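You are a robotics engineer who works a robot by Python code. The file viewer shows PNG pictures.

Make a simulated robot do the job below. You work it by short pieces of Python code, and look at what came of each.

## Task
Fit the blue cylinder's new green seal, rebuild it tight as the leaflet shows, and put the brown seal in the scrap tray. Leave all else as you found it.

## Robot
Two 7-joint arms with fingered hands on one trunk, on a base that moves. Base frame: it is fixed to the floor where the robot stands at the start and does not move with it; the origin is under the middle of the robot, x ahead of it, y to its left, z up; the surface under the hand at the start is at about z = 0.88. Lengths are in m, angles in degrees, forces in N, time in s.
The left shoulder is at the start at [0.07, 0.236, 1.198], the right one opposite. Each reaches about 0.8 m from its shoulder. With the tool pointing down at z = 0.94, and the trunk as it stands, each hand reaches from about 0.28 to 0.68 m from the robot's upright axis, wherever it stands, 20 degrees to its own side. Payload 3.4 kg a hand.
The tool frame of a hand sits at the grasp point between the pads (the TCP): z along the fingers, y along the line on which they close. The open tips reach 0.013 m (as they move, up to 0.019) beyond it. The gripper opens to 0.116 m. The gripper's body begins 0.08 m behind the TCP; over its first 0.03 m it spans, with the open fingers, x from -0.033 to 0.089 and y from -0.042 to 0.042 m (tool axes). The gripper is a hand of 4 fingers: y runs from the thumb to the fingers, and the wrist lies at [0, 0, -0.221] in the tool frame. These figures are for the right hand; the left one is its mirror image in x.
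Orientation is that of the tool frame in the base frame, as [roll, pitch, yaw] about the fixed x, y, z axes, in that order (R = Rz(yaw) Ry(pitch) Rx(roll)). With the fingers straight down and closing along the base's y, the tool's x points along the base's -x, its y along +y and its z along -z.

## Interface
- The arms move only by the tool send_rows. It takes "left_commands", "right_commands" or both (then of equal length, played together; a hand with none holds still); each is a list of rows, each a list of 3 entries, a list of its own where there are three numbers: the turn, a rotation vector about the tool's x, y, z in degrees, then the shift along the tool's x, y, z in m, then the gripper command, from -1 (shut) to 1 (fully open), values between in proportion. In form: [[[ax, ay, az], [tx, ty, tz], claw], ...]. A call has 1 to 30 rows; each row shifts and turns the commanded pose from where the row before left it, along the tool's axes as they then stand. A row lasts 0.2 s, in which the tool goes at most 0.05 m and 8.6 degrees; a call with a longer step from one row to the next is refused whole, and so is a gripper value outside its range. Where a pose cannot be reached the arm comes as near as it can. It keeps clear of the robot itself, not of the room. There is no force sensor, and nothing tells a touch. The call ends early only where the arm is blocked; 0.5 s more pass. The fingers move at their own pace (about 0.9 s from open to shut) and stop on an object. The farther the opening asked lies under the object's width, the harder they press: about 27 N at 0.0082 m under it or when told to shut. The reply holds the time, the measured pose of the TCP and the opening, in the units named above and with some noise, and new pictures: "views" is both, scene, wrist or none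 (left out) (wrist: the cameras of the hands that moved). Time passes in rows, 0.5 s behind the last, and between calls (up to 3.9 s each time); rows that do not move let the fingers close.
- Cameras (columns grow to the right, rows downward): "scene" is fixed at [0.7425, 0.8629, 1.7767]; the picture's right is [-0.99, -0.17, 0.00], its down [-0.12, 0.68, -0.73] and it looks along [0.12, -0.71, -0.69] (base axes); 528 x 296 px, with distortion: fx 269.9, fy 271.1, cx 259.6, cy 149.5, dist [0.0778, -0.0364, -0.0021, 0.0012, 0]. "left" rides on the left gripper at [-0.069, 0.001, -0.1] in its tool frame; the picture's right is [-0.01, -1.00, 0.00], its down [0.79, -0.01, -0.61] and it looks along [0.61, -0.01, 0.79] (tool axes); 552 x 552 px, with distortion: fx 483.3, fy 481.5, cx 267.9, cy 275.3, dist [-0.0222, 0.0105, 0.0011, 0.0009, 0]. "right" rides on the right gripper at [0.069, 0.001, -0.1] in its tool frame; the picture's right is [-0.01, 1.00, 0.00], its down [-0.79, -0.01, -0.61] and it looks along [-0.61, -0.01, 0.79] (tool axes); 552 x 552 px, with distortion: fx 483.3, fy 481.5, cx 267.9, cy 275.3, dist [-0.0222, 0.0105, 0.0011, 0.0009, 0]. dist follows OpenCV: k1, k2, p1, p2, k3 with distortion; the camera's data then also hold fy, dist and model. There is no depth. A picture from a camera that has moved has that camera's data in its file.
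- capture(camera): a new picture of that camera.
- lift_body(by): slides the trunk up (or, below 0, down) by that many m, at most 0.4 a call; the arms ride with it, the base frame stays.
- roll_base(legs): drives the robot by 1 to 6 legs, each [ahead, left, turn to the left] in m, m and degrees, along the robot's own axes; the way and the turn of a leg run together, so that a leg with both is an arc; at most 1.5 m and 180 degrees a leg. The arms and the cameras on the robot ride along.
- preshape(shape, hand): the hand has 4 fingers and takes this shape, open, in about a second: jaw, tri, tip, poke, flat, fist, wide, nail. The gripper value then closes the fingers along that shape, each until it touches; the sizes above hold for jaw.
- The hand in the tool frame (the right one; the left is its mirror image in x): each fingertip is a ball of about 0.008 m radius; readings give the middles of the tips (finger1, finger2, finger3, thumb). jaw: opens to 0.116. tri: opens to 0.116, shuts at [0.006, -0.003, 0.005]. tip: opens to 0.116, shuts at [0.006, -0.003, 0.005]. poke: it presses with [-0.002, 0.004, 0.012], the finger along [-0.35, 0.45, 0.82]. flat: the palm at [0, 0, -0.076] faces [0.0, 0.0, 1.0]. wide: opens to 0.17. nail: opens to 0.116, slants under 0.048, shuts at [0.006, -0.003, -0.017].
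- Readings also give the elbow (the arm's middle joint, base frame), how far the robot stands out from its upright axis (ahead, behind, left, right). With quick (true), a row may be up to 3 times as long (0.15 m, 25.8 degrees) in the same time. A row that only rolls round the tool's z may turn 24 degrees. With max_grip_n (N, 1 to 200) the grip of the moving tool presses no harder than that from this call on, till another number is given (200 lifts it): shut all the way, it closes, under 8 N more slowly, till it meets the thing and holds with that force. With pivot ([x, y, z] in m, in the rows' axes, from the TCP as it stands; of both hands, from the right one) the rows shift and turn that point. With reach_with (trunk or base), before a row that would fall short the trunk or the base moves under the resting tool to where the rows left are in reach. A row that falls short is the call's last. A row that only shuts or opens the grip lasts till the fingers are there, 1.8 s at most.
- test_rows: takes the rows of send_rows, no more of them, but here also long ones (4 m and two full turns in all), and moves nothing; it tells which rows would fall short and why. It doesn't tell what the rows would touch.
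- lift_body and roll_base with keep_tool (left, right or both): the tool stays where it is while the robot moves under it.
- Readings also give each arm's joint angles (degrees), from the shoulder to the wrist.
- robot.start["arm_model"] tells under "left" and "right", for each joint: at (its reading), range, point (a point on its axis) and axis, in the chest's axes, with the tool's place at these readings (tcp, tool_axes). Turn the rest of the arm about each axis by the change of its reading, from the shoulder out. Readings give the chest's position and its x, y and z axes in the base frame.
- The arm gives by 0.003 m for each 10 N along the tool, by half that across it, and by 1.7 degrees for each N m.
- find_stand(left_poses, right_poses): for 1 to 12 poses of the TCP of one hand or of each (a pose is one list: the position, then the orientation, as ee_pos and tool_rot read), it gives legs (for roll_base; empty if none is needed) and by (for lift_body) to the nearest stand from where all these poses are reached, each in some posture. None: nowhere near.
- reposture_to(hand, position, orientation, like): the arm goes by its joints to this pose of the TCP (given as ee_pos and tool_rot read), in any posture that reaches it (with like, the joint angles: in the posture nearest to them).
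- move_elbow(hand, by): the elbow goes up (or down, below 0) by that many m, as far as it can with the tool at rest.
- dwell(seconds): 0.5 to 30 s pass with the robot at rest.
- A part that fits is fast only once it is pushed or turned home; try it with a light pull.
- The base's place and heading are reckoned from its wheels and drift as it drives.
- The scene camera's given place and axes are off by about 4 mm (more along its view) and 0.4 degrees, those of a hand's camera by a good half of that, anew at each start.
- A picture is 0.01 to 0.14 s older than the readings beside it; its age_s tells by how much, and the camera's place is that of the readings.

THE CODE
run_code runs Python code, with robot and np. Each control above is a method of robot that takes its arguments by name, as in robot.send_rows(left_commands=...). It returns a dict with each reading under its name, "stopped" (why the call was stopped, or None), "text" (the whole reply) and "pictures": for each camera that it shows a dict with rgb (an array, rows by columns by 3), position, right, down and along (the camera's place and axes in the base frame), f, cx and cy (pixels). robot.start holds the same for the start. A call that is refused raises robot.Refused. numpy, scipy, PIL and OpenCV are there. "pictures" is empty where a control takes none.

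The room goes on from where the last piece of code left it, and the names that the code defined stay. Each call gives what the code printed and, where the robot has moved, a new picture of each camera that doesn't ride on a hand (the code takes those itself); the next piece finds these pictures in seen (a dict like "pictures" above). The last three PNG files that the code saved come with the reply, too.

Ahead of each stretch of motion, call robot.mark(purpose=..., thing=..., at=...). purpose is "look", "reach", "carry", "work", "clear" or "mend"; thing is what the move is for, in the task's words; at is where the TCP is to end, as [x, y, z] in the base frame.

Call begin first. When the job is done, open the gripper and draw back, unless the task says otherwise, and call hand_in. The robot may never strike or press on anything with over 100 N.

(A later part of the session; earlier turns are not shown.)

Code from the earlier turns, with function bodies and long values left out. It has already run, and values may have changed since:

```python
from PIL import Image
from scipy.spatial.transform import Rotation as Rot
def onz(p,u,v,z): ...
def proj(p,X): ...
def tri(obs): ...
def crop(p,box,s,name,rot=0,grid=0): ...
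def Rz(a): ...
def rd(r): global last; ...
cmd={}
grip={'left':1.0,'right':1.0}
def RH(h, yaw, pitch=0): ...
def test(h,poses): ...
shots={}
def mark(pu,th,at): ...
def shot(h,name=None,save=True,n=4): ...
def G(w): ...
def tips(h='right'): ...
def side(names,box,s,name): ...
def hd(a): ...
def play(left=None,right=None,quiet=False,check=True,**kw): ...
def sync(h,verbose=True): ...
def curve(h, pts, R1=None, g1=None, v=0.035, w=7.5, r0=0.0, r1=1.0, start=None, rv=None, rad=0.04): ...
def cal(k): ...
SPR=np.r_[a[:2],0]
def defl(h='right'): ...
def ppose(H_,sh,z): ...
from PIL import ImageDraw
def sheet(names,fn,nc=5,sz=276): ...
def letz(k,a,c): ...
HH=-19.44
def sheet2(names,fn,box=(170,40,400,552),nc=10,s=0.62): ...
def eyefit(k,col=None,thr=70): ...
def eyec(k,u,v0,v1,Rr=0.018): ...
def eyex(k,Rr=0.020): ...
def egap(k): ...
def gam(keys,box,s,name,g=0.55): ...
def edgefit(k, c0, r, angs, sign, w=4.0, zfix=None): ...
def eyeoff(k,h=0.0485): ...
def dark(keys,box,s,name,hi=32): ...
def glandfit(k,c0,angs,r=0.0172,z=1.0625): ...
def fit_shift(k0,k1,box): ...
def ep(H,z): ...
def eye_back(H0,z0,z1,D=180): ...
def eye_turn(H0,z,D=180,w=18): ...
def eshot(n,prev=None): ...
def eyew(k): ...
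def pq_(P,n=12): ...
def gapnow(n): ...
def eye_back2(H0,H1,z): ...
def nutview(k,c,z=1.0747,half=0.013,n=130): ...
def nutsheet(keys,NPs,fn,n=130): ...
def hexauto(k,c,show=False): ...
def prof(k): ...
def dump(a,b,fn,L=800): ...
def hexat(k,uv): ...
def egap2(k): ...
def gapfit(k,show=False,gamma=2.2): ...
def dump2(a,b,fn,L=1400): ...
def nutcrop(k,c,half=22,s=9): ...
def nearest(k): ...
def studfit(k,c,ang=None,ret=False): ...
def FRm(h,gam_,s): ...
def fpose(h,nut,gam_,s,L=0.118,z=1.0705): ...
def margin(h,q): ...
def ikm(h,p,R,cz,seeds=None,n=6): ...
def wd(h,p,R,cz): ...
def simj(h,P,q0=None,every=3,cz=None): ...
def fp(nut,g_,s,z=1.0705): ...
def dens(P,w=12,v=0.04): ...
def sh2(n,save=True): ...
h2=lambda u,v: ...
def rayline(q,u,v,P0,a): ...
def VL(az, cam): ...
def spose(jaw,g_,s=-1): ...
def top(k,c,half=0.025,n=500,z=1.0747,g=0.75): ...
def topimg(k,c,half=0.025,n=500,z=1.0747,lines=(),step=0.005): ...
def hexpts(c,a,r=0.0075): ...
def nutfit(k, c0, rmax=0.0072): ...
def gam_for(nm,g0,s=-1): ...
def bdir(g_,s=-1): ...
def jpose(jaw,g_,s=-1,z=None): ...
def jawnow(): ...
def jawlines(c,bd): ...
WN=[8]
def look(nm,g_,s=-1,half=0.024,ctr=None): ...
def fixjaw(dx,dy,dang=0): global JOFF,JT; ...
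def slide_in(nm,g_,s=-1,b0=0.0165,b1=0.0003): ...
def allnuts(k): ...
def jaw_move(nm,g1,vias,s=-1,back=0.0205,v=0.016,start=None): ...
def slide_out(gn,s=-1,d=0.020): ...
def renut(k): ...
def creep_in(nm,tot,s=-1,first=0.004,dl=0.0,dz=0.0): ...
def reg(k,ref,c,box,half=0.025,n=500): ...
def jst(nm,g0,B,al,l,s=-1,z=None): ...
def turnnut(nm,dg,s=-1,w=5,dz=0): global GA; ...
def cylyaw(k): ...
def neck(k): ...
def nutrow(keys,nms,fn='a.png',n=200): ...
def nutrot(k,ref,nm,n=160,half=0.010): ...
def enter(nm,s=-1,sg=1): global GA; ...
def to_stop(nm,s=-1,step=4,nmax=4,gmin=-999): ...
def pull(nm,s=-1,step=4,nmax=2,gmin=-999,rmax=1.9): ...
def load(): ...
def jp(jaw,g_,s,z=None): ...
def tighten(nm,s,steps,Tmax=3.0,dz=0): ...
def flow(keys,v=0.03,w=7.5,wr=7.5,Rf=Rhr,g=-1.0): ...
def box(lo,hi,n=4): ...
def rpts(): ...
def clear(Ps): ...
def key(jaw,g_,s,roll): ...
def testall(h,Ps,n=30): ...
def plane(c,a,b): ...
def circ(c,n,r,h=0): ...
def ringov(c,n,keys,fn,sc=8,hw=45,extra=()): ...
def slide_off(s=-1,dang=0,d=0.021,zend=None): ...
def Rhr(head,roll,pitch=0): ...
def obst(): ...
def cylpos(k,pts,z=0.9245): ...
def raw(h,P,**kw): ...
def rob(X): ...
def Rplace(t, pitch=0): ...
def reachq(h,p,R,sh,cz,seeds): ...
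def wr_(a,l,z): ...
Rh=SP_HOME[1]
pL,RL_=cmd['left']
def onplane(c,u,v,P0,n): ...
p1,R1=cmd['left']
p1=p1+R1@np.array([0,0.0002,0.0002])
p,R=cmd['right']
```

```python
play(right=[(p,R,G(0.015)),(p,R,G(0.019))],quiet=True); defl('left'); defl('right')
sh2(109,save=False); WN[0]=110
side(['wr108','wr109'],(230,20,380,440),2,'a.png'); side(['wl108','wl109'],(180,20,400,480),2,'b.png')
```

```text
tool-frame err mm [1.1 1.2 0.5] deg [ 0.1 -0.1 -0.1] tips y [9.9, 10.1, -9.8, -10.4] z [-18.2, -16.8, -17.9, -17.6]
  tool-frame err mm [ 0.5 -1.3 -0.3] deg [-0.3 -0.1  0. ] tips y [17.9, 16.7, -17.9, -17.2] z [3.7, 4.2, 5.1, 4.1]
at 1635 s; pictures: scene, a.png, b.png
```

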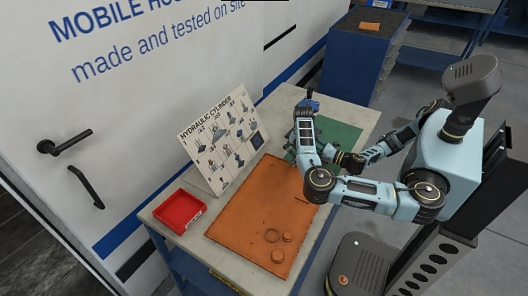

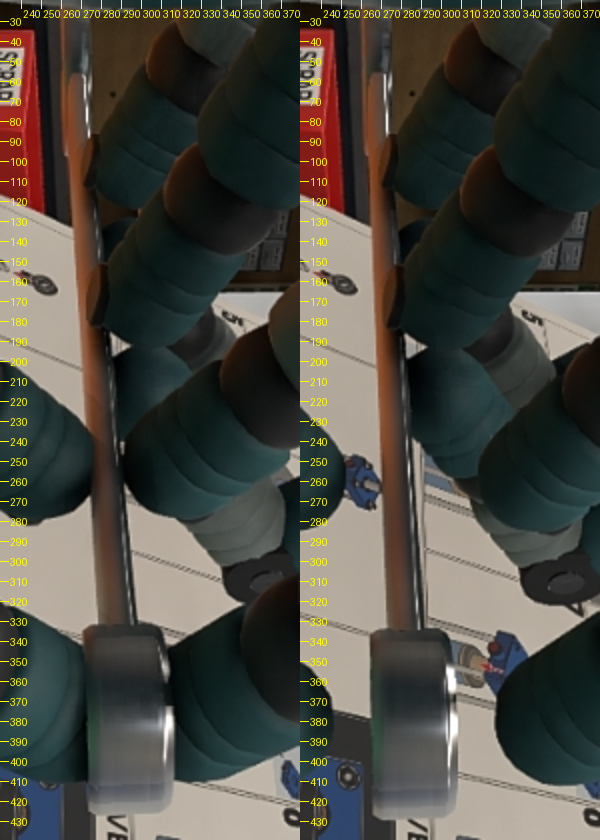

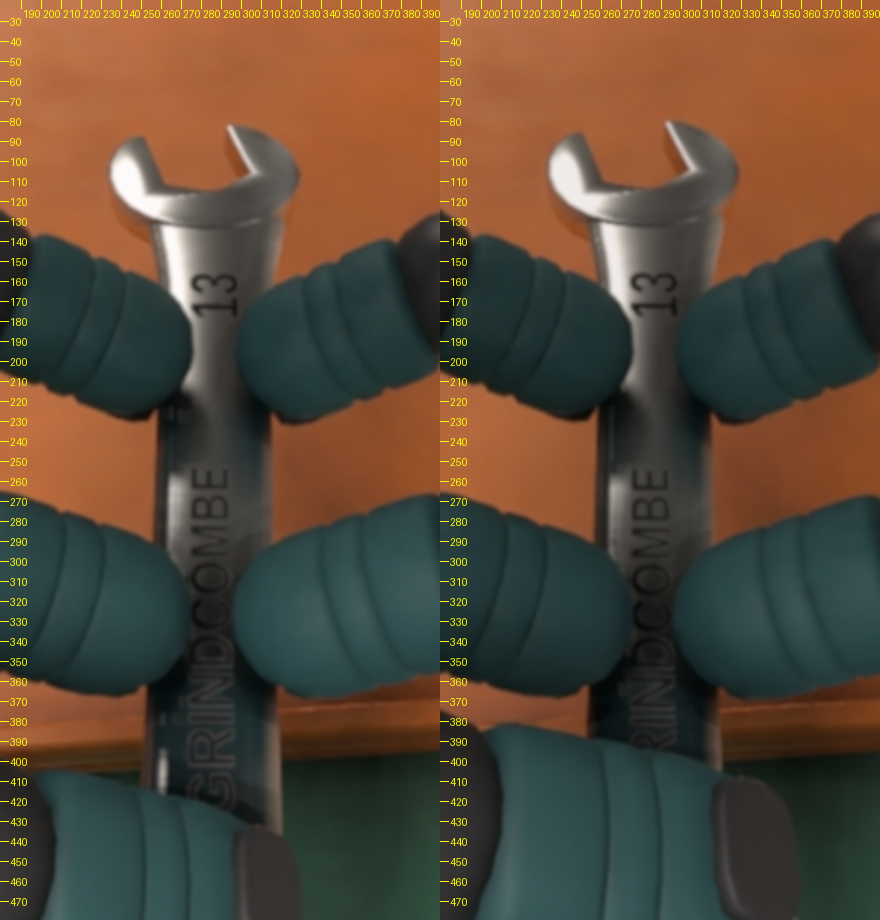

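```python
pr,Rr_=cmd['right']; zr=Rr_[:,2]
QR=curve('right',[pr-0.05*zr,pr-0.06*zr+[0,0,0.10]-0.02*hd(69)],Rr_,g1=G(0.07),v=0.022,rad=0.02)
pl,Rl=cmd['left']
# lateral offset of the handle in the left grip is nil; 67 mm from the jaw centre
Rh1=Rh@Rot.from_euler('y',-0.3,degrees=True).as_matrix(); ph=SPR+0.083*hd(HH)+[0,0,0.8775]; print(ph,rob(ph))
QL=[(pl,Rl,-1.0)]*3+curve('left',[pl+0.05*hd(60)+[0,0,-0.005],ph-0.05*hd(69)+[0,0,0.055],ph+[0,0,0.04],ph+[0,0,0.02]],Rh1,v=0.03,w=6,r0=0.05,r1=0.85,rad=0.04)
for (p_,R_,g_) in QL[2:]: print(rob(p_),rob(p_+0.08*R_[:,0]),rob(p_-0.095*R_[:,0]))
print(len(QL),len(QR),[c[0] for c in clear(QR)]); test('left',QL+[(ph,Rh1,-1.0)]); test('right',QR)
```

```text
[0.91031785 0.42391601 0.8775    ] [0.542 0.501 0.878]
[0.505 0.063 0.946] [0.508 0.143 0.945] [ 0.501 -0.032  0.948]
[0.506 0.07  0.946] [0.509 0.15  0.944] [ 0.503 -0.025  0.948]
[0.509 0.087 0.944] [0.512 0.167 0.942] [ 0.505 -0.008  0.946]
[0.512 0.111 0.942] [0.523 0.19  0.94 ] [0.499 0.017 0.944]
[0.515 0.135 0.941] [0.534 0.212 0.939] [0.492 0.042 0.943]
[0.517 0.159 0.94 ] [0.543 0.234 0.939] [0.485 0.069 0.942]
[0.519 0.183 0.939] [0.553 0.255 0.938] [0.478 0.097 0.941]
[0.521 0.207 0.939] [0.562 0.275 0.938] [0.472 0.125 0.94 ]
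[0.523 0.231 0.938] [0.571 0.295 0.937] [0.466 0.154 0.94 ]
[0.525 0.255 0.938] [0.579 0.314 0.936] [0.461 0.184 0.939]
[0.527 0.279 0.937] [0.586 0.332 0.936] [0.456 0.215 0.938]
[0.529 0.303 0.936] [0.593 0.35  0.935] [0.452 0.246 0.937]
[0.531 0.327 0.936] [0.6   0.367 0.935] [0.449 0.278 0.937]
[0.533 0.351 0.935] [0.606 0.384 0.934] [0.447 0.311 0.936]
[0.535 0.375 0.934] [0.611 0.401 0.934] [0.445 0.343 0.935]
[0.537 0.399 0.934] [0.615 0.417 0.933] [0.445 0.377 0.935]
[0.539 0.423 0.933] [0.618 0.434 0.933] [0.445 0.41  0.934]
[0.541 0.447 0.931] [0.621 0.45  0.931] [0.446 0.443 0.932]
[0.542 0.47  0.927] [0.622 0.472 0.926] [0.447 0.468 0.927]
[0.542 0.493 0.918] [0.622 0.495 0.918] [0.447 0.491 0.919]
[0.542 0.501 0.905] [0.622 0.503 0.904] [0.447 0.499 0.905]
[0.542 0.501 0.898] [0.622 0.503 0.897] [0.447 0.499 0.898]
24 9 [43, 48, 61, 74, 85, 99, 98, 97, 97]
left hand would fall short: row 11, 12, 13, 14, 15, 16, 17, 18, 19, 20 (row 11: joint 7 at its end (1 is at the shoulder); short by 0.006 m and 1.0 degrees; another posture of the arm reaches the last pose; with reach_with the robot looks for a place from which the rows are in reach)
left fingertips at the last pose, as now bent (base frame): [[0.889, 0.421, 0.895], [0.925, 0.408, 0.894], [0.932, 0.427, 0.895], [0.896, 0.44, 0.895]]
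every row is in reach
right fingertips at the last pose, as now bent (base frame): [[0.627, -0.047, 1.041], [0.641, -0.011, 1.042], [0.642, -0.011, 1.076], [0.627, -0.046, 1.076]]
at 1635 s; pictures: scene
```

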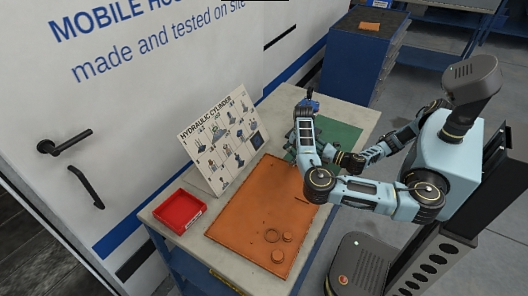

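```python
pts=[pl+0.05*hd(62)+[0,0,-0.003],ph-0.05*hd(69)+[0,0,0.058],ph+[0,0,0.045],ph+[0,0,0.02]]
N=35; base=curve('left',pts,Rl,v=0.002,rad=0.04); PP=np.array([pl]+[b[0] for b in base]); s=np.r_[0,np.cumsum(np.linalg.norm(np.diff(PP,axis=0),axis=1))]
wt=np.array([.3,.7]+[1]*(N-2)+[.7,.3]); f=np.cumsum(wt)/wt.sum()
y0=np.degrees(np.arctan2(Rl[1,0],Rl[0,0])); tot=(HH-y0)%360; print(tot)
wr2=np.array([0,0.2,.6]+[1]*(N-4)+[.6,.2,0]); fr=np.cumsum(wr2)/wr2.sum(); Rend=Rz(tot)@Rl; rv=Rot.from_matrix(Rend.T@Rh1).as_rotvec()
QL=[(pl,Rl,-1.0)]*3+[(np.array([np.interp(a*s[-1],s,PP[:,j]) for j in range(3)]),Rz(tot*b)@Rl@Rot.from_rotvec(rv*b).as_matrix(),-1.0) for a,b in zip(f,fr)]
print(len(QL),max(np.degrees(Rot.from_matrix(a[1].T@b[1]).magnitude()) for a,b in zip(QL,QL[1:])))
for (p_,R_,g_) in QL[2::3]: print(rob(p_),rob(p_+0.08*R_[:,0]),rob(p_-0.095*R_[:,0]))
testall('left',QL+[(ph,Rh1,-1.0)]); simj('left',QL,every=6)
```

```text
273.3191918976513
40 8.383976703067221
[0.505 0.063 0.946] [0.508 0.143 0.945] [ 0.501 -0.032  0.948]
[0.508 0.089 0.945] [0.502 0.169 0.943] [ 0.516 -0.005  0.947]
[0.513 0.129 0.943] [0.473 0.198 0.941] [0.56  0.046 0.945]
[0.516 0.168 0.942] [0.451 0.214 0.941] [0.594 0.113 0.944]
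[0.52  0.207 0.941] [0.441 0.221 0.94 ] [0.613 0.191 0.943]
[0.523 0.247 0.94 ] [0.446 0.226 0.939] [0.615 0.272 0.942]
[0.527 0.286 0.939] [0.466 0.234 0.938] [0.599 0.348 0.941]
[0.53  0.326 0.938] [0.497 0.253 0.937] [0.57  0.412 0.939]
[0.534 0.365 0.937] [0.535 0.285 0.937] [0.533 0.46  0.938]
[0.537 0.404 0.937] [0.572 0.332 0.936] [0.496 0.49  0.937]
[0.54  0.444 0.935] [0.603 0.393 0.934] [0.467 0.503 0.935]
[0.542 0.482 0.927] [0.619 0.463 0.927] [0.449 0.505 0.928]
[0.542 0.501 0.901] [0.622 0.503 0.901] [0.447 0.499 0.902]
every row is in reach
left fingertips at the last pose, as now bent (base frame): [[0.89, 0.421, 0.895], [0.925, 0.408, 0.894], [0.932, 0.427, 0.895], [0.896, 0.44, 0.895]]
0 [0.721 0.028 0.946] [87, 23, -81, 84, -92, 96, -121] elbow [0.65 0.33 1.13] wrist [0.72 0.03 1.17] 0.0 0.0
6 [0.74  0.063 0.944] [87, 29, -81, 87, -93, 96, -109] elbow [0.65 0.36 1.13] wrist [0.74 0.07 1.17] 0.0 0.0
12 [0.774 0.134 0.942] [86, 41, -80, 90, -94, 96, -67] elbow [0.64 0.41 1.13] wrist [0.77 0.14 1.16] 0.0 0.0
18 [0.809 0.205 0.94 ] [85, 49, -79, 89, -94, 97, -27] elbow [0.63 0.45 1.13] wrist [0.81 0.2  1.16] 0.0 0.0
24 [0.843 0.276 0.938] [84, 56, -78, 83, -95, 97, 11] elbow [0.62 0.48 1.13] wrist [0.84 0.27 1.16] 0.0 0.0
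30 [0.878 0.347 0.936] [84, 58, -77, 71, -96, 97, 47] elbow [0.61 0.49 1.13] wrist [0.88 0.35 1.16] 0.0 0.0
36 [0.908 0.418 0.922] [83, 57, -77, 55, -97, 95, 82] elbow [0.61 0.48 1.12] wrist [0.91 0.42 1.14] 0.0 0.0
39 [0.91  0.424 0.898] [81, 57, -77, 53, -97, 92, 87] elbow [0.61 0.48 1.12] wrist [0.91 0.42 1.12] 0.0 0.0
at 1635 s; pictures: scene
```

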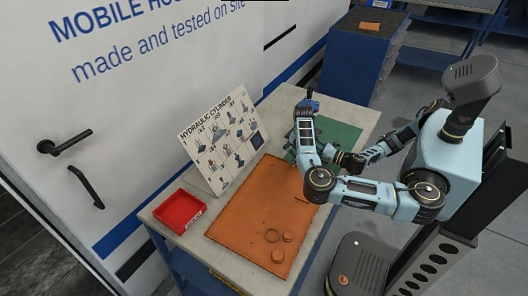

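```python
mark('carry','spanner back to its place in the tray',ph)
play(left=QL,right=QR); defl('left')
sh2(110,save=False); WN[0]=111
Image.fromarray(np.hstack([shots['l30']['rgb'],shots['wl110']['rgb']])).resize((1656,828),Image.BICUBIC).save('a.png')
```

```text
left pos [0.9099 0.4243 0.8977] err mm [-0.4  0.4  0.2] deg [ 0.1 -0.3 -0.1] w 0.0047 q [79.7, 58.1, -75.0, 55.6, -98.2, 92.1, 88.0] t 1644.7
right pos [ 0.6287 -0.0267  1.0585] err mm [-1.6  0.6 -0.1] deg [0.  0.3 0.1] w 0.0685 q [21.1, 12.7, -65.6, 136.3, -54.6, -86.1, -129.1] t 1644.7
  tool-frame err mm [-0.5 -0.2 -0.2] deg [0.2 0.2 0.1] tips y [9.9, 9.9, -9.8, -10.4] z [-18.2, -17.7, -17.9, -17.6]
at 1645 s; pictures: scene, a.png
```

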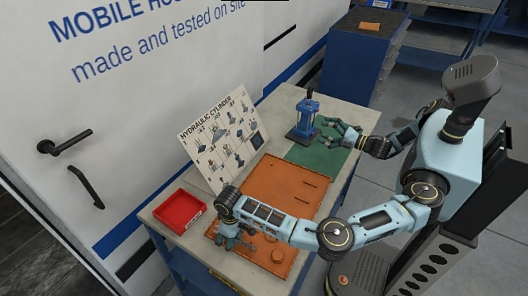

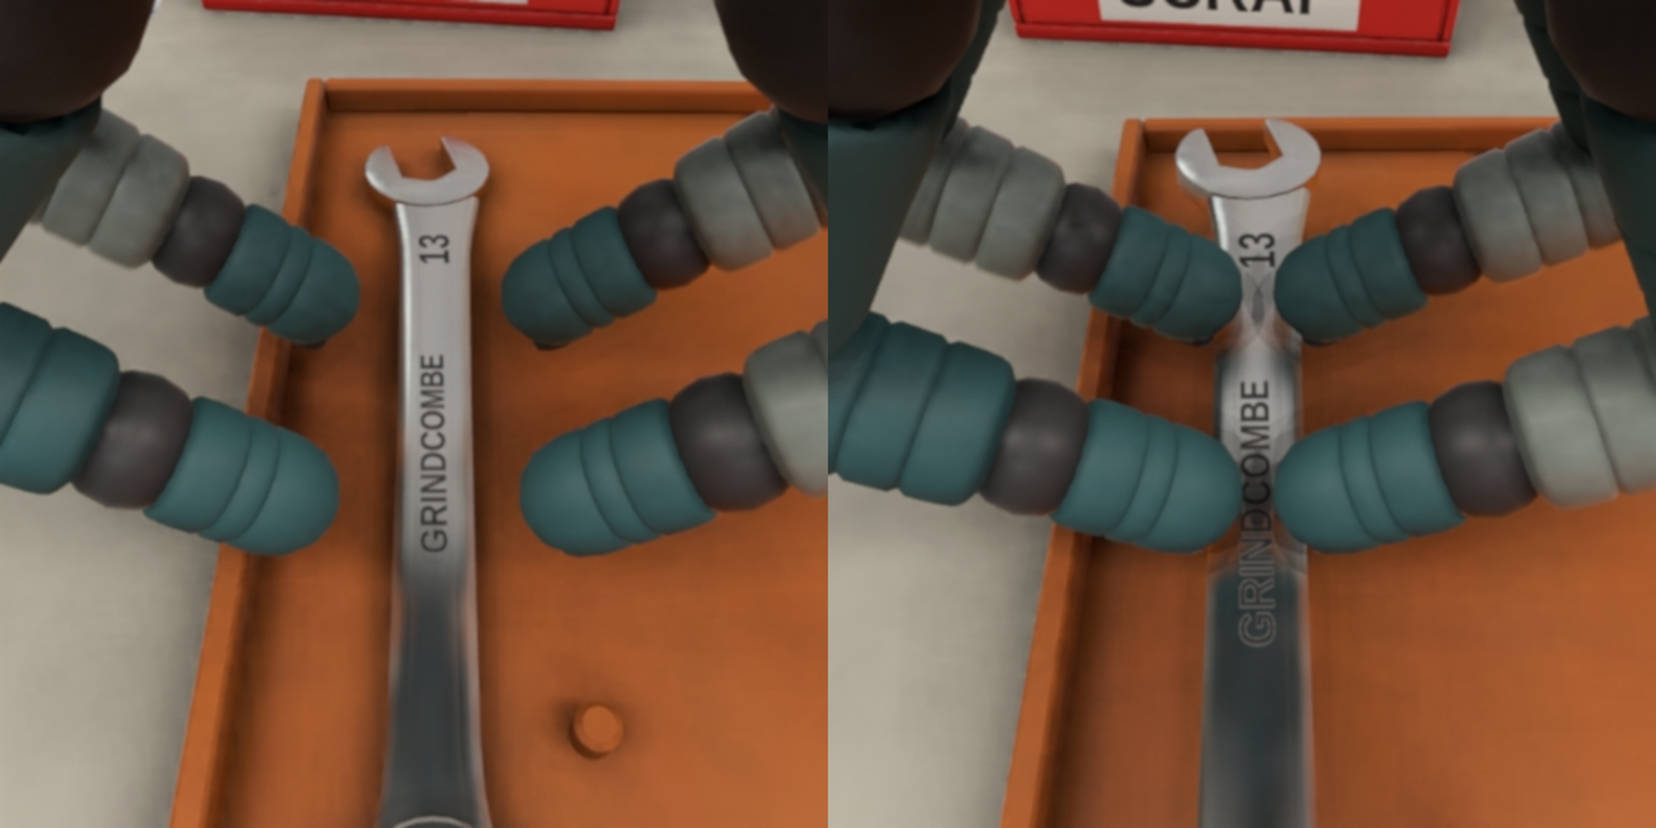

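```python
L=cal('wl105'); L4=cal('wl104')
print('seal',rob(onz(L,*h2(375,37),0.8895)),rob(onz(L4,*h2(425,322),0.8895)),onz(L,*h2(375,37),0.8895))
print('pegs',[rob(onz(L,*h2(*x),0.8845)) for x in [(500,141),(498,80),(495,28)]],[rob(onz(L4,*h2(*x),0.8845)) for x in [(511,313),(508,263)]],'peg top',rob(tri([(L,*h2(495,18)),(L4,*h2(511,308))])[0]))
print('small post base',rob(onz(L,*h2(243,72),0.8845)),np.linalg.norm(onz(L,*h2(193,68),0.889)-onz(L,*h2(292,62),0.889)))
S=shots['s_m9']; print('scene',[rob(onz(S,u,v,z)) for u,v,z in [(271.5,235,0.8895),(287,236,0.9),(277,255.5,0.9),(251,242,0.889),(257.5,232,0.889),(263.5,222,0.889),(268.5,213,0.889)]])
print('scrap rim',[rob(onz(S,u/3-0.33,v/3-0.33,0.9135)) for u,v in [(457,636),(541,564),(619,618),(540,694)]])
L0=cal('l29'); print('scrap rim l29',[rob(onz(L0,u,v,0.9135)) for u,v in [(152,48),(377,57)]],'foot',[rob(onz(L0,u,v,0.8785)) for u,v in [(163,102),(371,111)]])
L1=cal('wl110'); print('foot now',[rob(onz(L1,(u-828)/1.5,v/1.5,0.8785)) for u,v in [(1017,37),(1450,56)]])
```

```text
seal [0.432 0.422 0.89 ] [0.436 0.423 0.89 ] [0.78038226 0.38932818 0.8895    ]
pegs [array([0.486, 0.348, 0.884]), array([0.484, 0.394, 0.884]), array([0.482, 0.44 , 0.884])] [array([0.482, 0.436, 0.884]), array([0.48 , 0.481, 0.884])] peg top [0.483 0.427 0.894]
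small post base [0.379 0.404 0.884] 0.03946126424407964
scene [array([0.444, 0.405, 0.89 ]), array([0.393, 0.386, 0.9  ]), array([0.391, 0.465, 0.9  ]), array([0.493, 0.464, 0.889]), array([0.493, 0.42 , 0.889]), array([0.495, 0.374, 0.889]), array([0.498, 0.331, 0.889])]
scrap rim [array([0.866, 0.558, 0.914]), array([0.855, 0.422, 0.914]), array([0.711, 0.438, 0.914]), array([0.723, 0.566, 0.914])]
scrap rim l29 [array([0.724, 0.587, 0.914]), array([0.719, 0.443, 0.914])] foot [array([0.717, 0.585, 0.878]), array([0.713, 0.442, 0.878])]
foot now [array([0.723, 0.588, 0.878]), array([0.714, 0.441, 0.878])]
at 1645 s; pictures: none, as the robot has not moved
```

```python
P=[(ph+[0,0,z],Rh1,-1.0) for z in (0.012,0.006,0.002,0.0003)]
play(left=P,quiet=True); defl('left')
mark('clear','spanner',ph+[0,0,0.035]); pe=P[-1][0]
play(left=[(pe,Rh1,G(0.010)),(pe,Rh1,G(0.018)),(pe,Rh1,G(0.024)),(pe+[0,0,0.003],Rh1,G(0.025)),(pe+[0,0,0.012],Rh1,G(0.025))],quiet=True); defl('left')
p=shot('left','wl111',n=3,save=False); p['aim']=cmd['left']; WN[0]=112
Image.fromarray(np.hstack([shots['l30']['rgb'],shots['wl111']['rgb']])).resize((1656,828),Image.BICUBIC).save('a.png')
```

```text
tool-frame err mm [-0.8 -0.3 -2.7] deg [ 0.2  0.2 -0. ] tips y [9.9, 9.9, -9.8, -10.4] z [-18.2, -17.7, -17.9, -17.6]
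  tool-frame err mm [ 0.   0.7 -0.5] deg [ 0.2  0.2 -0. ] tips y [21.1, 19.8, -21.9, -21.4] z [-17.2, -17.5, -16.7, -16.6]
at 1648 s; pictures: scene, a.png
```

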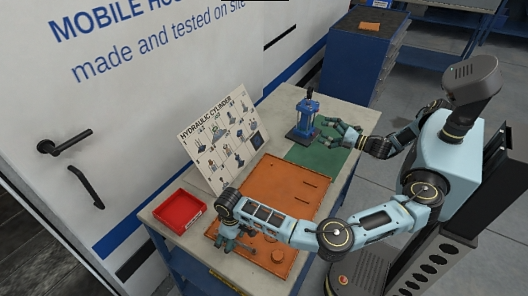

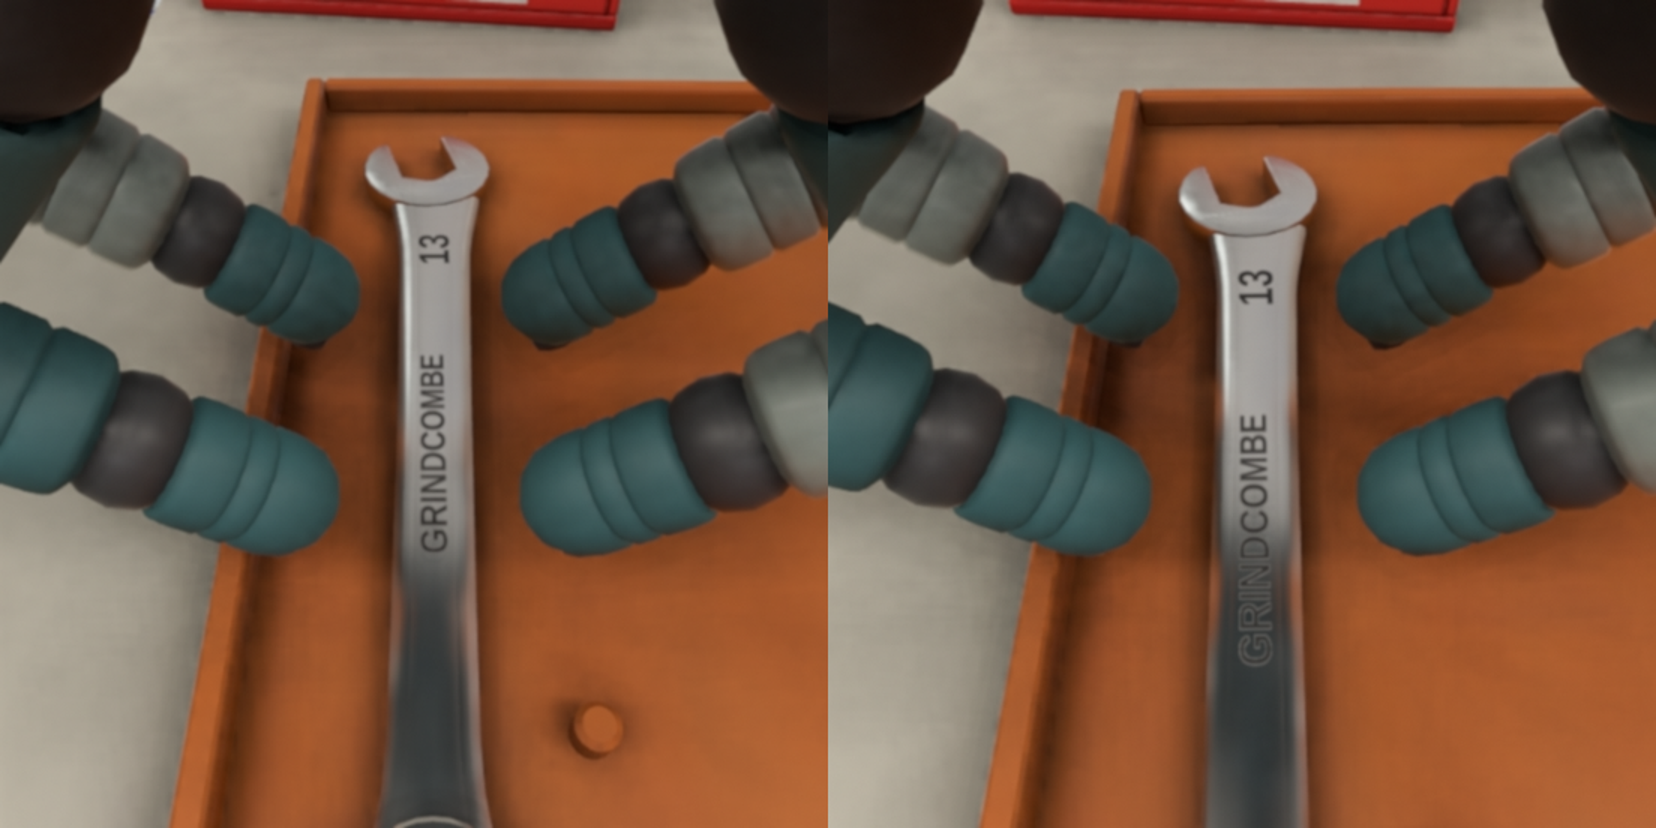

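```python
SC=wr_(0.434,0.422,0); ys=-50.7; Rs=RH('left',ys,0)
pinch=SC+0.02485*hd(ys-90); ps=pinch+0.019*hd(ys)
p0=cmd['left'][0]
Q=curve('left',[p0+[0,0,0.03],ps+[0,0,0.922],ps+[0,0,0.900]],Rs,g1=G(0.019),v=0.026,w=7,r0=0.15,r1=0.85,rad=0.03)
test('left',Q); mark('reach','brown seal',ps+[0,0,0.877]); play(left=Q)
p=shot('left','wl112',n=4); p['aim']=cmd['left']; WN[0]=113; L=cal('wl112')
im=Image.fromarray((255*(p['rgb']/255.)**0.7).astype(np.uint8)).resize((1104,1104),Image.BICUBIC); dr=ImageDraw.Draw(im)
for r_ in (0.021,0.0287): dr.line([tuple((x+0.5)*2) for x in proj(L,np.array([SC+r_*hd(a)+[0,0,0.8895] for a in range(0,361,10)]))],fill='cyan')
im.save('wl112.png')
```

```text
every row is in reach
left fingertips at the last pose, as now bent (base frame): [[0.746, 0.36, 0.917], [0.771, 0.331, 0.917], [0.803, 0.357, 0.917], [0.779, 0.386, 0.917]]
left pos [0.7718 0.3581 0.9009] err mm [-2.7  0.2  0.9] deg [-0.1  0.1 -0.1] w 0.0186 q [73.2, 79.0, -73.8, 105.5, -93.0, 90.5, 86.1] t 1650.8
at 1651 s; pictures: scene, wl112.png
```

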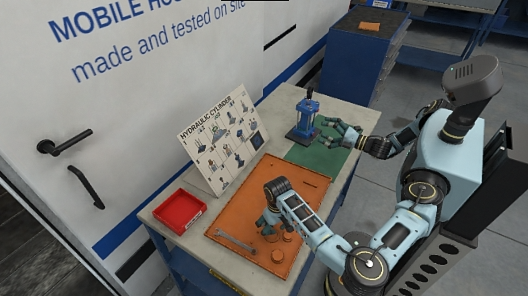

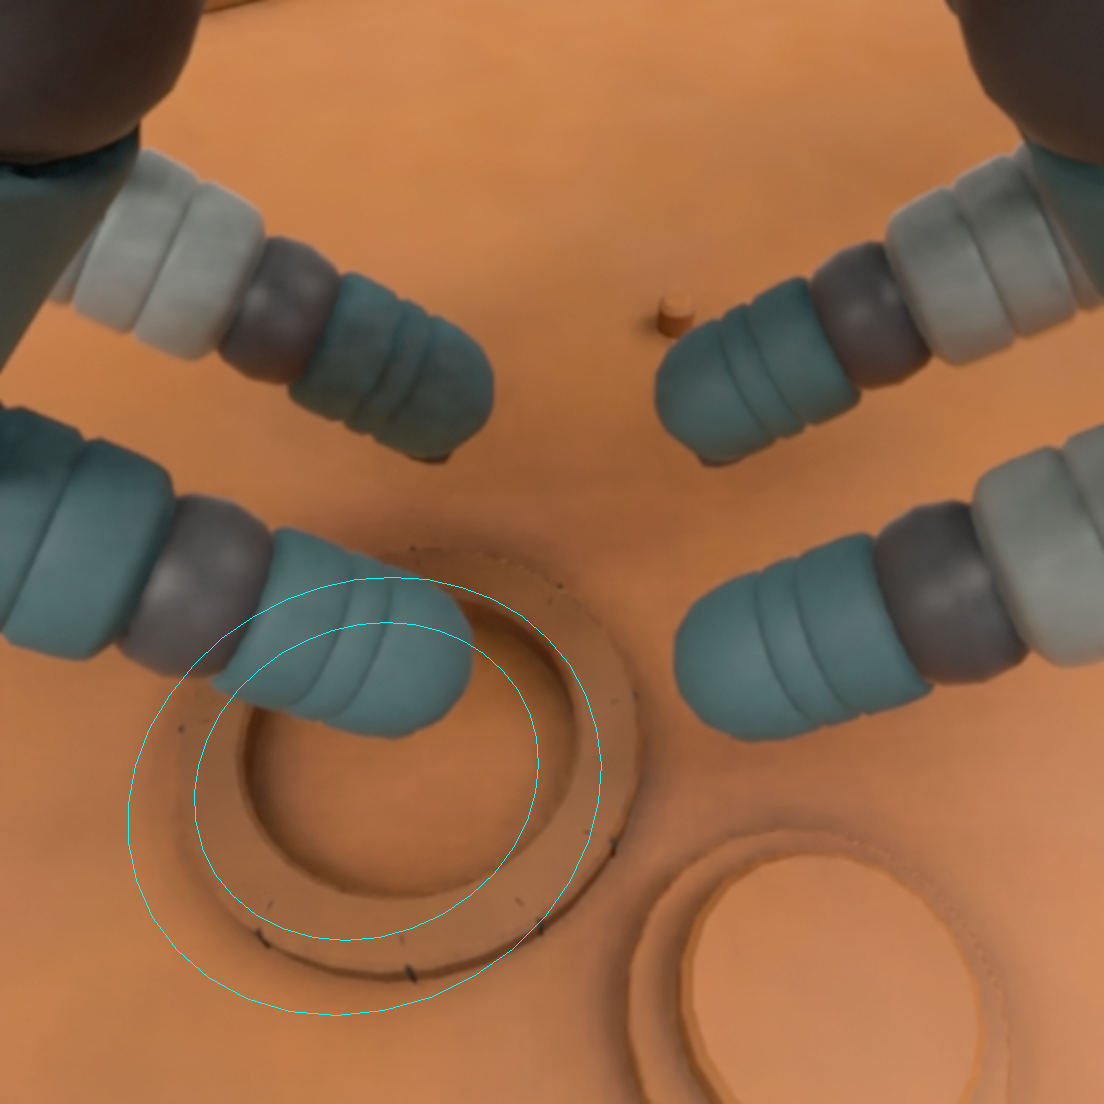

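```python
def fitc(pts,z):
    X=np.array([onz(L,*h2(*x),z)[:2] for x in pts]); A=np.c_[2*X,np.ones(len(X))]; s=np.linalg.lstsq(A,(X**2).sum(1),rcond=None)[0]; return np.r_[s[:2],0],np.sqrt(s[2]+s[:2]@s[:2])
c1,r1=fitc([(580,740),(557,662),(480,603),(238,765),(268,850),(400,898),(520,852)],0.8895); c2,r2=fitc([(638,740),(612,845),(540,925),(408,970),(260,935),(560,585),(420,547)],0.8895)
print(c1,r1,c2,r2); SC=0.5*(c1+c2)
cp,rp=fitc([(628,1000),(645,920),(700,857),(800,828),(900,862),(640,1080)],0.890); ct,rt=fitc([(692,990),(730,890),(820,853),(920,895),(975,990),(710,1070)],0.899); print('post',cp,rp,ct,rt)
peg=onz(L,*h2(676,325),0.8845); print('peg',rob(peg),rob(SC))
for ys in (-50.7,-42,-35):
    pinch=SC+0.02485*hd(ys-90); f=lambda x,y:pinch+x*hd(ys)+y*hd(ys-90)
    pegs=[peg*[1,1,0]+k*0.045*hd(69.3) for k in range(3)]
    print(ys,'post gap',[round((np.linalg.norm(f(0,y)-cp)-rp)*1000,1) for y in (0.017,0.027,0.04)],'peg gap',[round(min(np.linalg.norm(f(0.038,y)-q) for q in pegs)*1000,1) for y in (-0.03,-0.017,0,0.017,0.03)])
```

```text
[0.78096659 0.38183933 0.        ] 0.021250421885106865 [0.78111657 0.3815811  0.        ] 0.029166636890183884
post [0.72426335 0.37760924 0.        ] 0.02005215735606661 [0.72412715 0.37810926 0.        ] 0.014138023406242381
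peg [0.49  0.339 0.884] [0.436 0.416 0.   ]
-50.7 post gap [np.float64(13.1), np.float64(13.2), np.float64(17.5)] peg gap [np.float64(25.3), np.float64(25.9), np.float64(34.9), np.float64(47.3), np.float64(49.7)]
-42 post gap [np.float64(19.4), np.float64(20.9), np.float64(26.0)] peg gap [np.float64(28.1), np.float64(24.0), np.float64(28.3), np.float64(40.0), np.float64(40.4)]
-35 post gap [np.float64(24.5), np.float64(26.9), np.float64(32.7)] peg gap [np.float64(24.0), np.float64(24.2), np.float64(23.6), np.float64(33.2), np.float64(34.0)]
at 1651 s; pictures: none, as the robot has not moved
```

```python
ys=-40; Rs=RH('left',ys,0); pinch=SC+0.0252*hd(ys-90); ps=pinch+0.019*hd(ys); g=G(0.019)
Q=curve('left',[ps+[0,0,0.892],ps+[0,0,0.8765]],Rs,v=0.007,w=4,r1=0.5,rad=0.006)
play(left=Q); defl('left')
p=shot('left','wl113',n=3,save=False); p['aim']=cmd['left']; WN[0]=114
Image.fromarray((255*(p['rgb']/255.)**0.6).astype(np.uint8)).resize((1104,1104),Image.BICUBIC).save('a.png')
```

```text
left pos [0.7777 0.3496 0.8771] err mm [-1.7 -0.6  0.6] deg [-0.3 -0.  -0.3] w 0.0186 q [72.1, 76.5, -76.5, 103.4, -94.8, 86.9, 97.2] t 1652.9
  tool-frame err mm [-0.9  1.5 -0.6] deg [-0.2  0.2  0.3] tips y [16.2, 17.3, -16.7, -16.8] z [-16.1, -17.4, -17.1, -17.1]
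at 1653 s; pictures: scene, a.png
```

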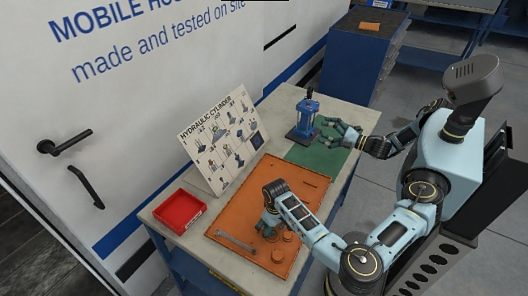

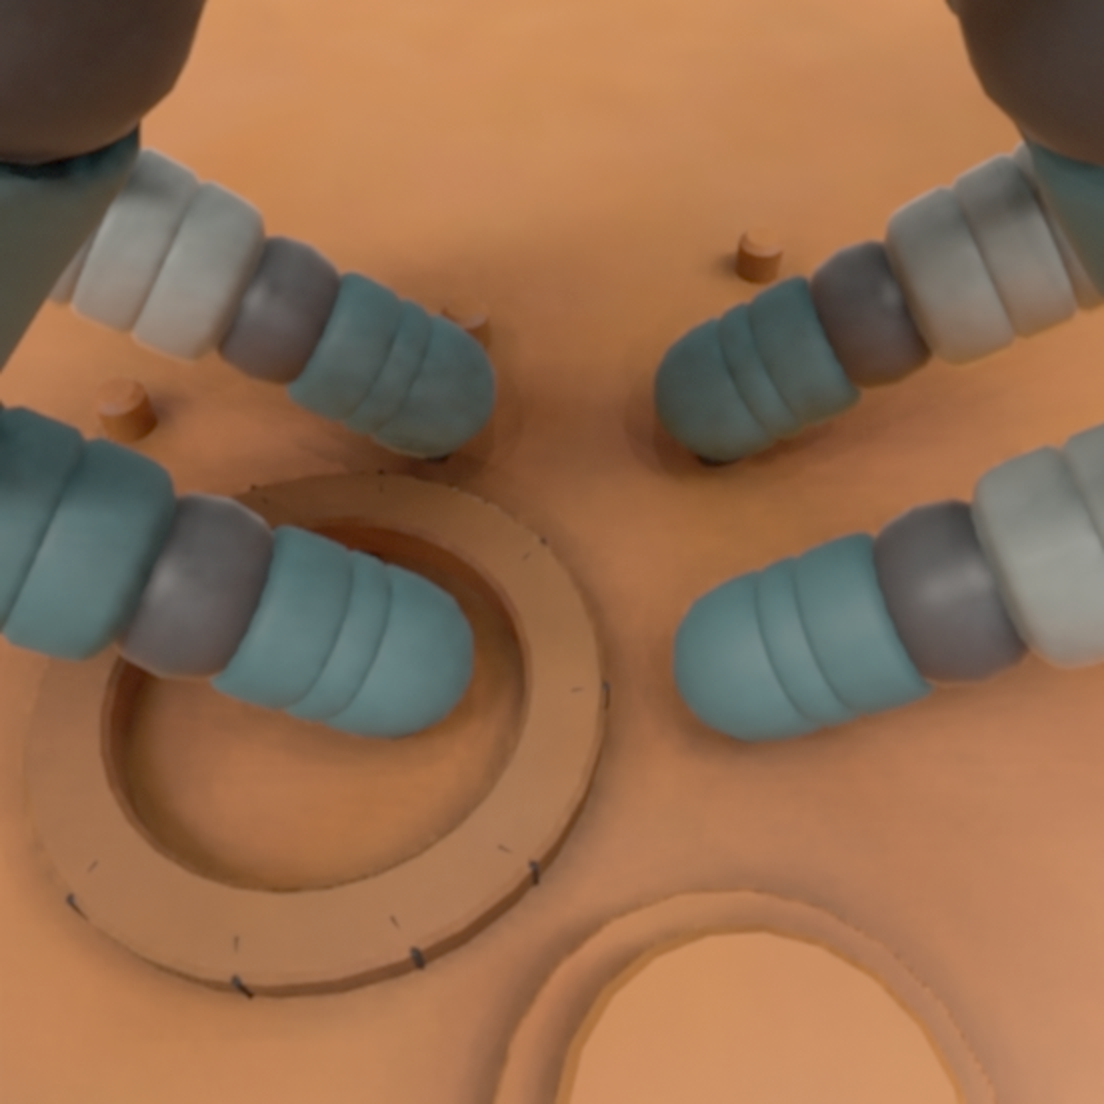

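```python
p0=cmd['left'][0]+Rs@np.array([0,0.0005,0.0009])
play(left=[(p0,Rs,g),(p0,Rs,-1.0),(p0,Rs,-1.0),(p0,Rs,-1.0)],max_grip_n=5,quiet=True); defl('left')
mark('carry','brown seal',wr_(0.78,0.48,0.925))
play(left=[(p0+[0,0,z],Rs,-1.0) for z in (0.0015,0.004,0.008,0.014,0.022,0.030)],quiet=True); defl('left')
p=shot('left','wl114',n=3,save=False); p['aim']=cmd['left']; WN[0]=115
Image.fromarray((255*(p['rgb']/255.)**0.6).astype(np.uint8)).resize((1104,1104),Image.BICUBIC).save('a.png')
```

```text
tool-frame err mm [-1.4  0.8 -1.3] deg [-0.2  0.1  0.3] tips y [9.4, 7.0, -6.1, -7.3] z [-18.0, -18.7, -17.9, -17.8]
  tool-frame err mm [ 0.1 -0.1  0.3] deg [-0.2  0.2  0.3] tips y [7.0, 5.6, -6.2, -6.1] z [-19.1, -17.9, -17.9, -18.2]
at 1657 s; pictures: scene, a.png
```

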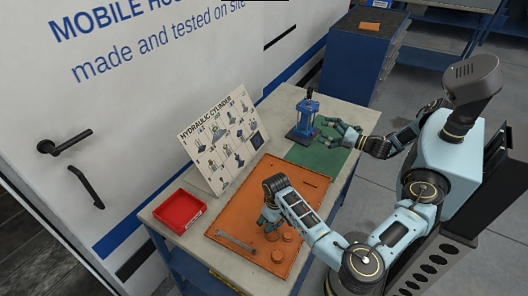

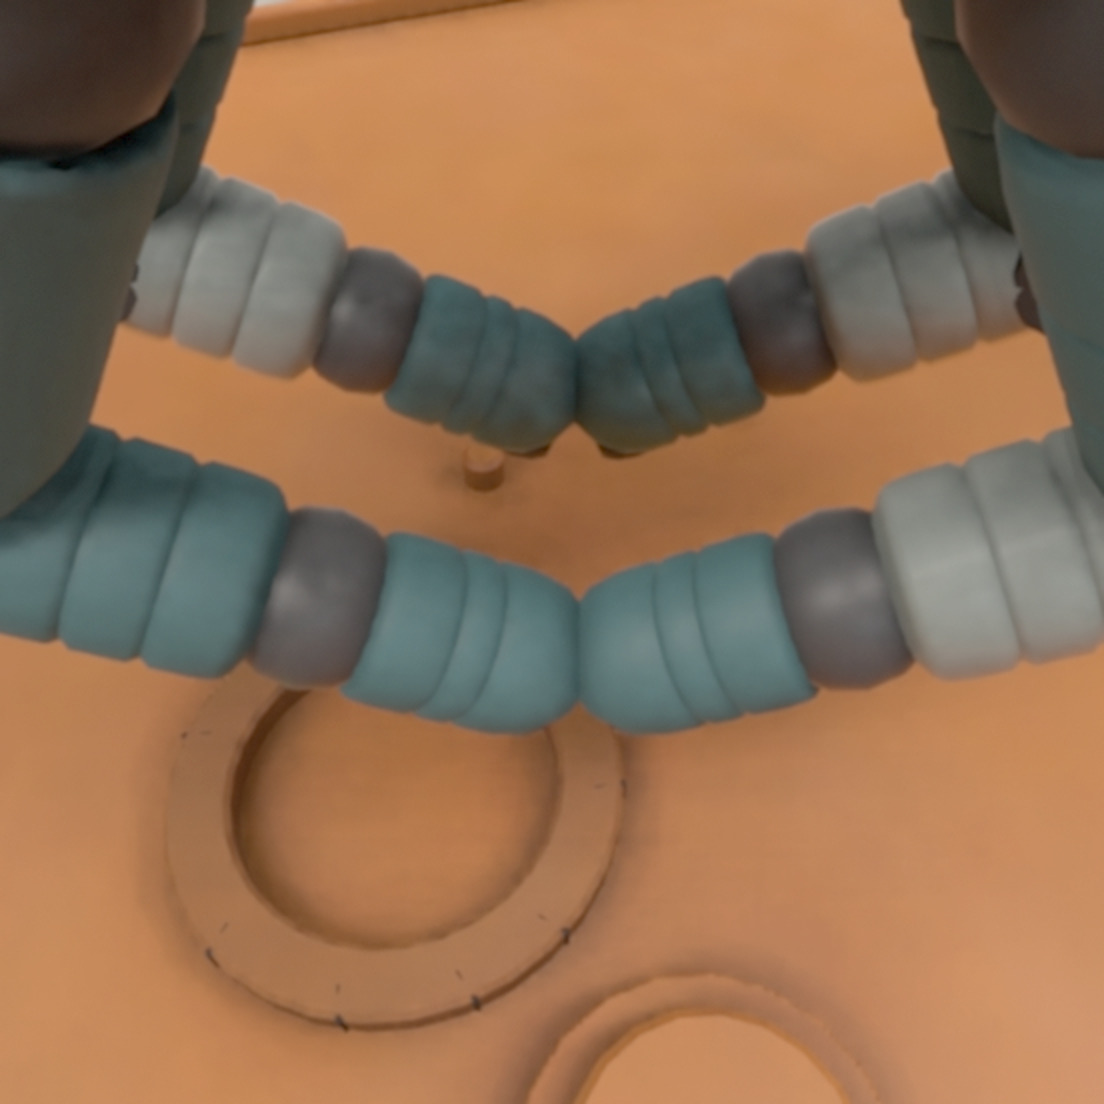

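```python
L=cal('wl114')
c1,r1=fitc([(563,775),(540,855),(470,922),(370,949),(275,912),(226,810),(255,722)],0.8895); c2,r2=fitc([(625,785),(567,933),(477,998),(342,1019),(210,952),(166,820)],0.8895); print(c1,r1,c2,r2)
SC=0.5*(c1+c2)
pegs=[onz(cal('wl113'),*h2(*x),0.8845)*[1,1,0] for x in [(759,268),(467,335),(128,424)]]; pegs.append(2*pegs[2]-pegs[1]); print([rob(x) for x in pegs])
print('bearing to post',np.degrees(np.arctan2(*(cp-SC)[1::-1])))
for ys in (-10,-3,4,10):
    F=[SC+x*hd(ys)+y*hd(ys-90) for x in (-0.019,0.019) for y in (-0.045,-0.034,0.034,0.045)]
    print(ys,'post gap',round(min(np.linalg.norm(f-cp)-rp for f in F)*1000,1),'peg',round(min(np.linalg.norm(f-q) for f in F for q in pegs)*1000,1),'big post',round(min(np.linalg.norm(f-wr_(0.379,0.478,0))-0.025 for f in F)*1000,1),'spanner ring',round(min(np.linalg.norm(f-SPR)-0.011 for f in F)*1000,1))
for th,a in [(45,0.78),(50,0.785),(50,0.795),(55,0.795)]:
    print(th,a,ikm('left',wr_(a,0.505,0.925),RH('left',-2,th),1.137,seeds=[[70,50,-70,30,-95,45,80]],n=3))
```

```text
[0.78022473 0.37833906 0.        ] 0.02126465300922207 [0.78002529 0.37815184 0.        ] 0.02904949071792806
[array([0.489, 0.339, 0.   ]), array([0.489, 0.386, 0.   ]), array([0.486, 0.434, 0.   ]), array([0.483, 0.482, 0.   ])]
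bearing to post -179.3474871085777
-10 post gap 23.0 peg 27.9 big post 14.3 spanner ring 30.1
-3 post gap 27.7 peg 23.7 big post 13.4 spanner ring 31.4
4 post gap 27.9 peg 18.0 big post 14.2 spanner ring 34.1
10 post gap 23.8 peg 13.6 big post 16.1 spanner ring 37.4
45 0.78 (None, None)
50 0.785 (None, None)
50 0.795 (None, None)
55 0.795 (None, None)
at 1657 s; pictures: none, as the robot has not moved
```

```python
for th,a,l in [(42,0.765,0.49),(46,0.765,0.495),(50,0.77,0.495)]:
    print(th,a,ikm('left',wr_(a,l,0.93),RH('left',-1,th),1.137,seeds=[[70,30,-70,30,-95,45,80]],n=3))
ys=-4; Rs=RH('left',ys,0)
mark('mend','brown seal, missed by the nail pinch',SC+[0,0,0.897])
play(left=curve('left',[SC+[0,0,0.932]],Rs,g1=G(0.03),v=0.014,w=8),quiet=True)
rd(robot.preshape(shape='jaw',hand='left')); grip['left']=1.0; sync('left')
p0=cmd['left'][0]
play(left=[(p0+(SC+[0,0,0.915]-p0)*t,Rs,gg) for t,gg in [(0.15,G(0.09)),(0.45,G(0.066)),(0.8,G(0.054)),(1,G(0.054))]]); tips('left')
p=shot('left','wl115',n=3,save=False); p['aim']=cmd['left']; WN[0]=116; L=cal('wl115')
im=Image.fromarray((255*(p['rgb']/255.)**0.65).astype(np.uint8)).resize((1104,1104),Image.BICUBIC); dr=ImageDraw.Draw(im)
for r_ in (0.0212,0.029): dr.line([tuple((x+0.5)*2) for x in proj(L,np.array([SC+r_*hd(a)+[0,0,0.8895] for a in range(0,361,10)]))],fill='cyan')
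im.save('a.png')
```

```text
42 0.765 (None, None)
46 0.765 (None, None)
50 0.77 (np.float64(11.67079787075761), array([  77.0733277 ,   25.19250724,  -39.08880853,   13.67079787,
       -141.13376046,   38.44077784,   95.98375462]))
sync left drift [-0.   0.3  0.7] [-0.11  0.   -0.09] meas-aim [ 0.3 -0.7 -1.1]
left pos [0.7815 0.3776 0.9144] err mm [ 1.4 -0.6 -0.6] deg [-0.2 -0.2 -0. ] w 0.0528 q [73.3, 80.6, -72.1, 103.4, -92.3, 91.6, 129.2] t 1660.9
[[-0.0189, 0.034, 0.0054], [0.0189, 0.0348, 0.0044], [0.0184, -0.035, 0.0052], [-0.0184, -0.0344, 0.004]]
at 1661 s; pictures: scene, a.png
```

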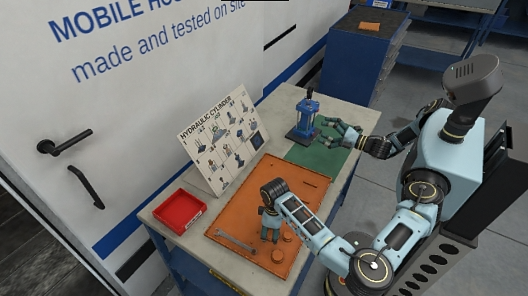

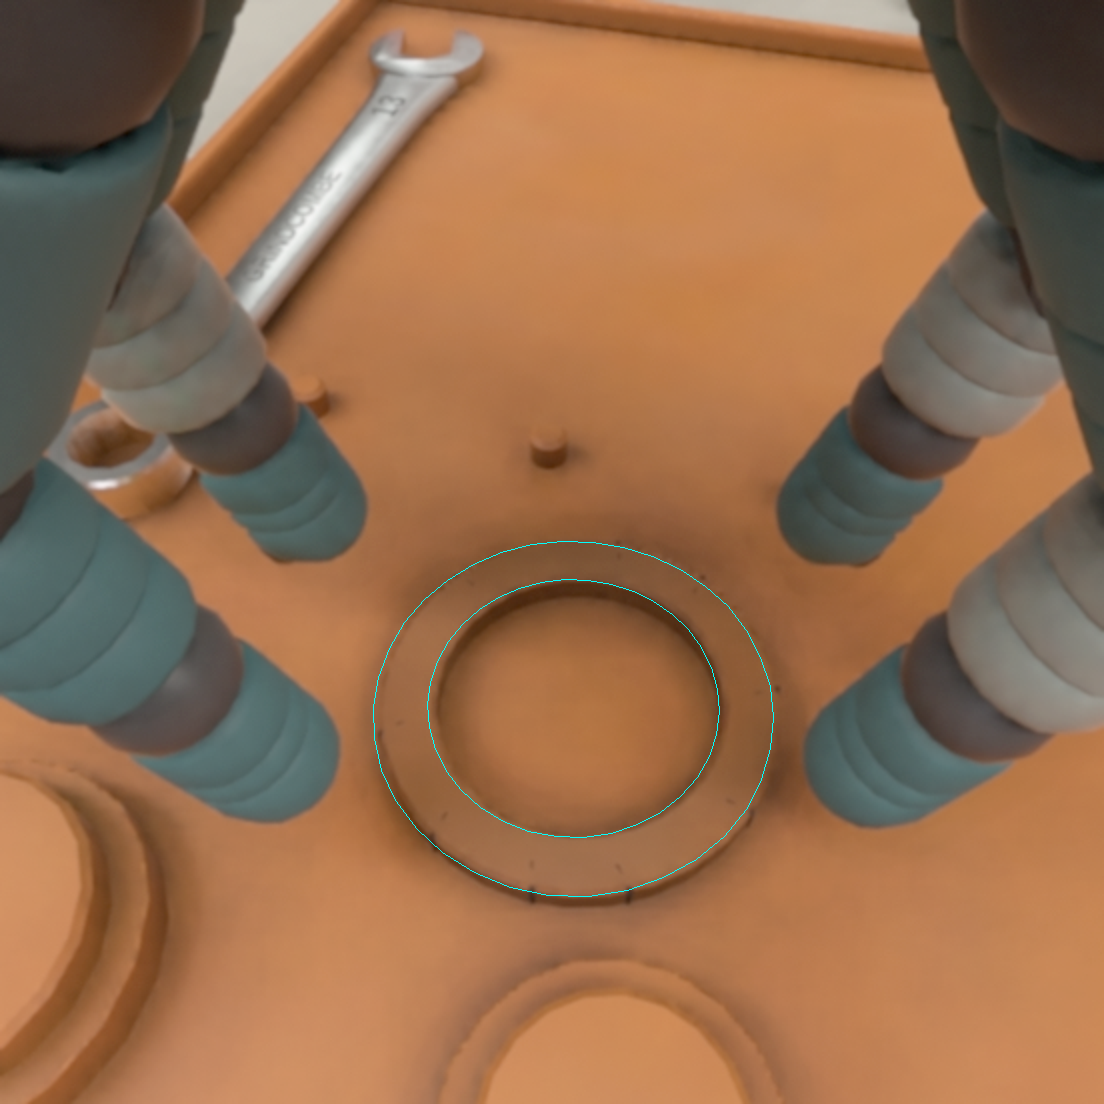

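```python
g=G(0.054); pc=SC+Rs@np.array([0,0,0])+0.0007*hd(ys-90)
mark('reach','brown seal',pc+[0,0,0.8962])
play(left=[(pc+[0,0,z],Rs,g) for z in (0.909,0.902,0.898,0.8962)],quiet=True); defl('left')
p0=cmd['left'][0]
play(left=[(p0,Rs,G(0.044)),(p0,Rs,G(0.036)),(p0,Rs,-1.0),(p0,Rs,-1.0)],max_grip_n=6,quiet=True); defl('left')
p=shot('left','wl116',n=3,save=False); p['aim']=cmd['left']; WN[0]=117
Image.fromarray((255*(p['rgb']/255.)**0.65).astype(np.uint8)).resize((1104,1104),Image.BICUBIC).save('a.png')
```

```text
tool-frame err mm [ 1.3  0.2 -3.2] deg [-0.1  0.3 -0.1] tips y [34.0, 34.8, -35.0, -35.4] z [5.4, 4.4, 5.2, 3.9]
  tool-frame err mm [ 0.2  0.6 -4. ] deg [-0.2  0.3  0.1] tips y [31.9, 30.3, -33.8, -30.6] z [4.9, 4.8, 6.0, 4.8]
at 1664 s; pictures: scene, a.png
```

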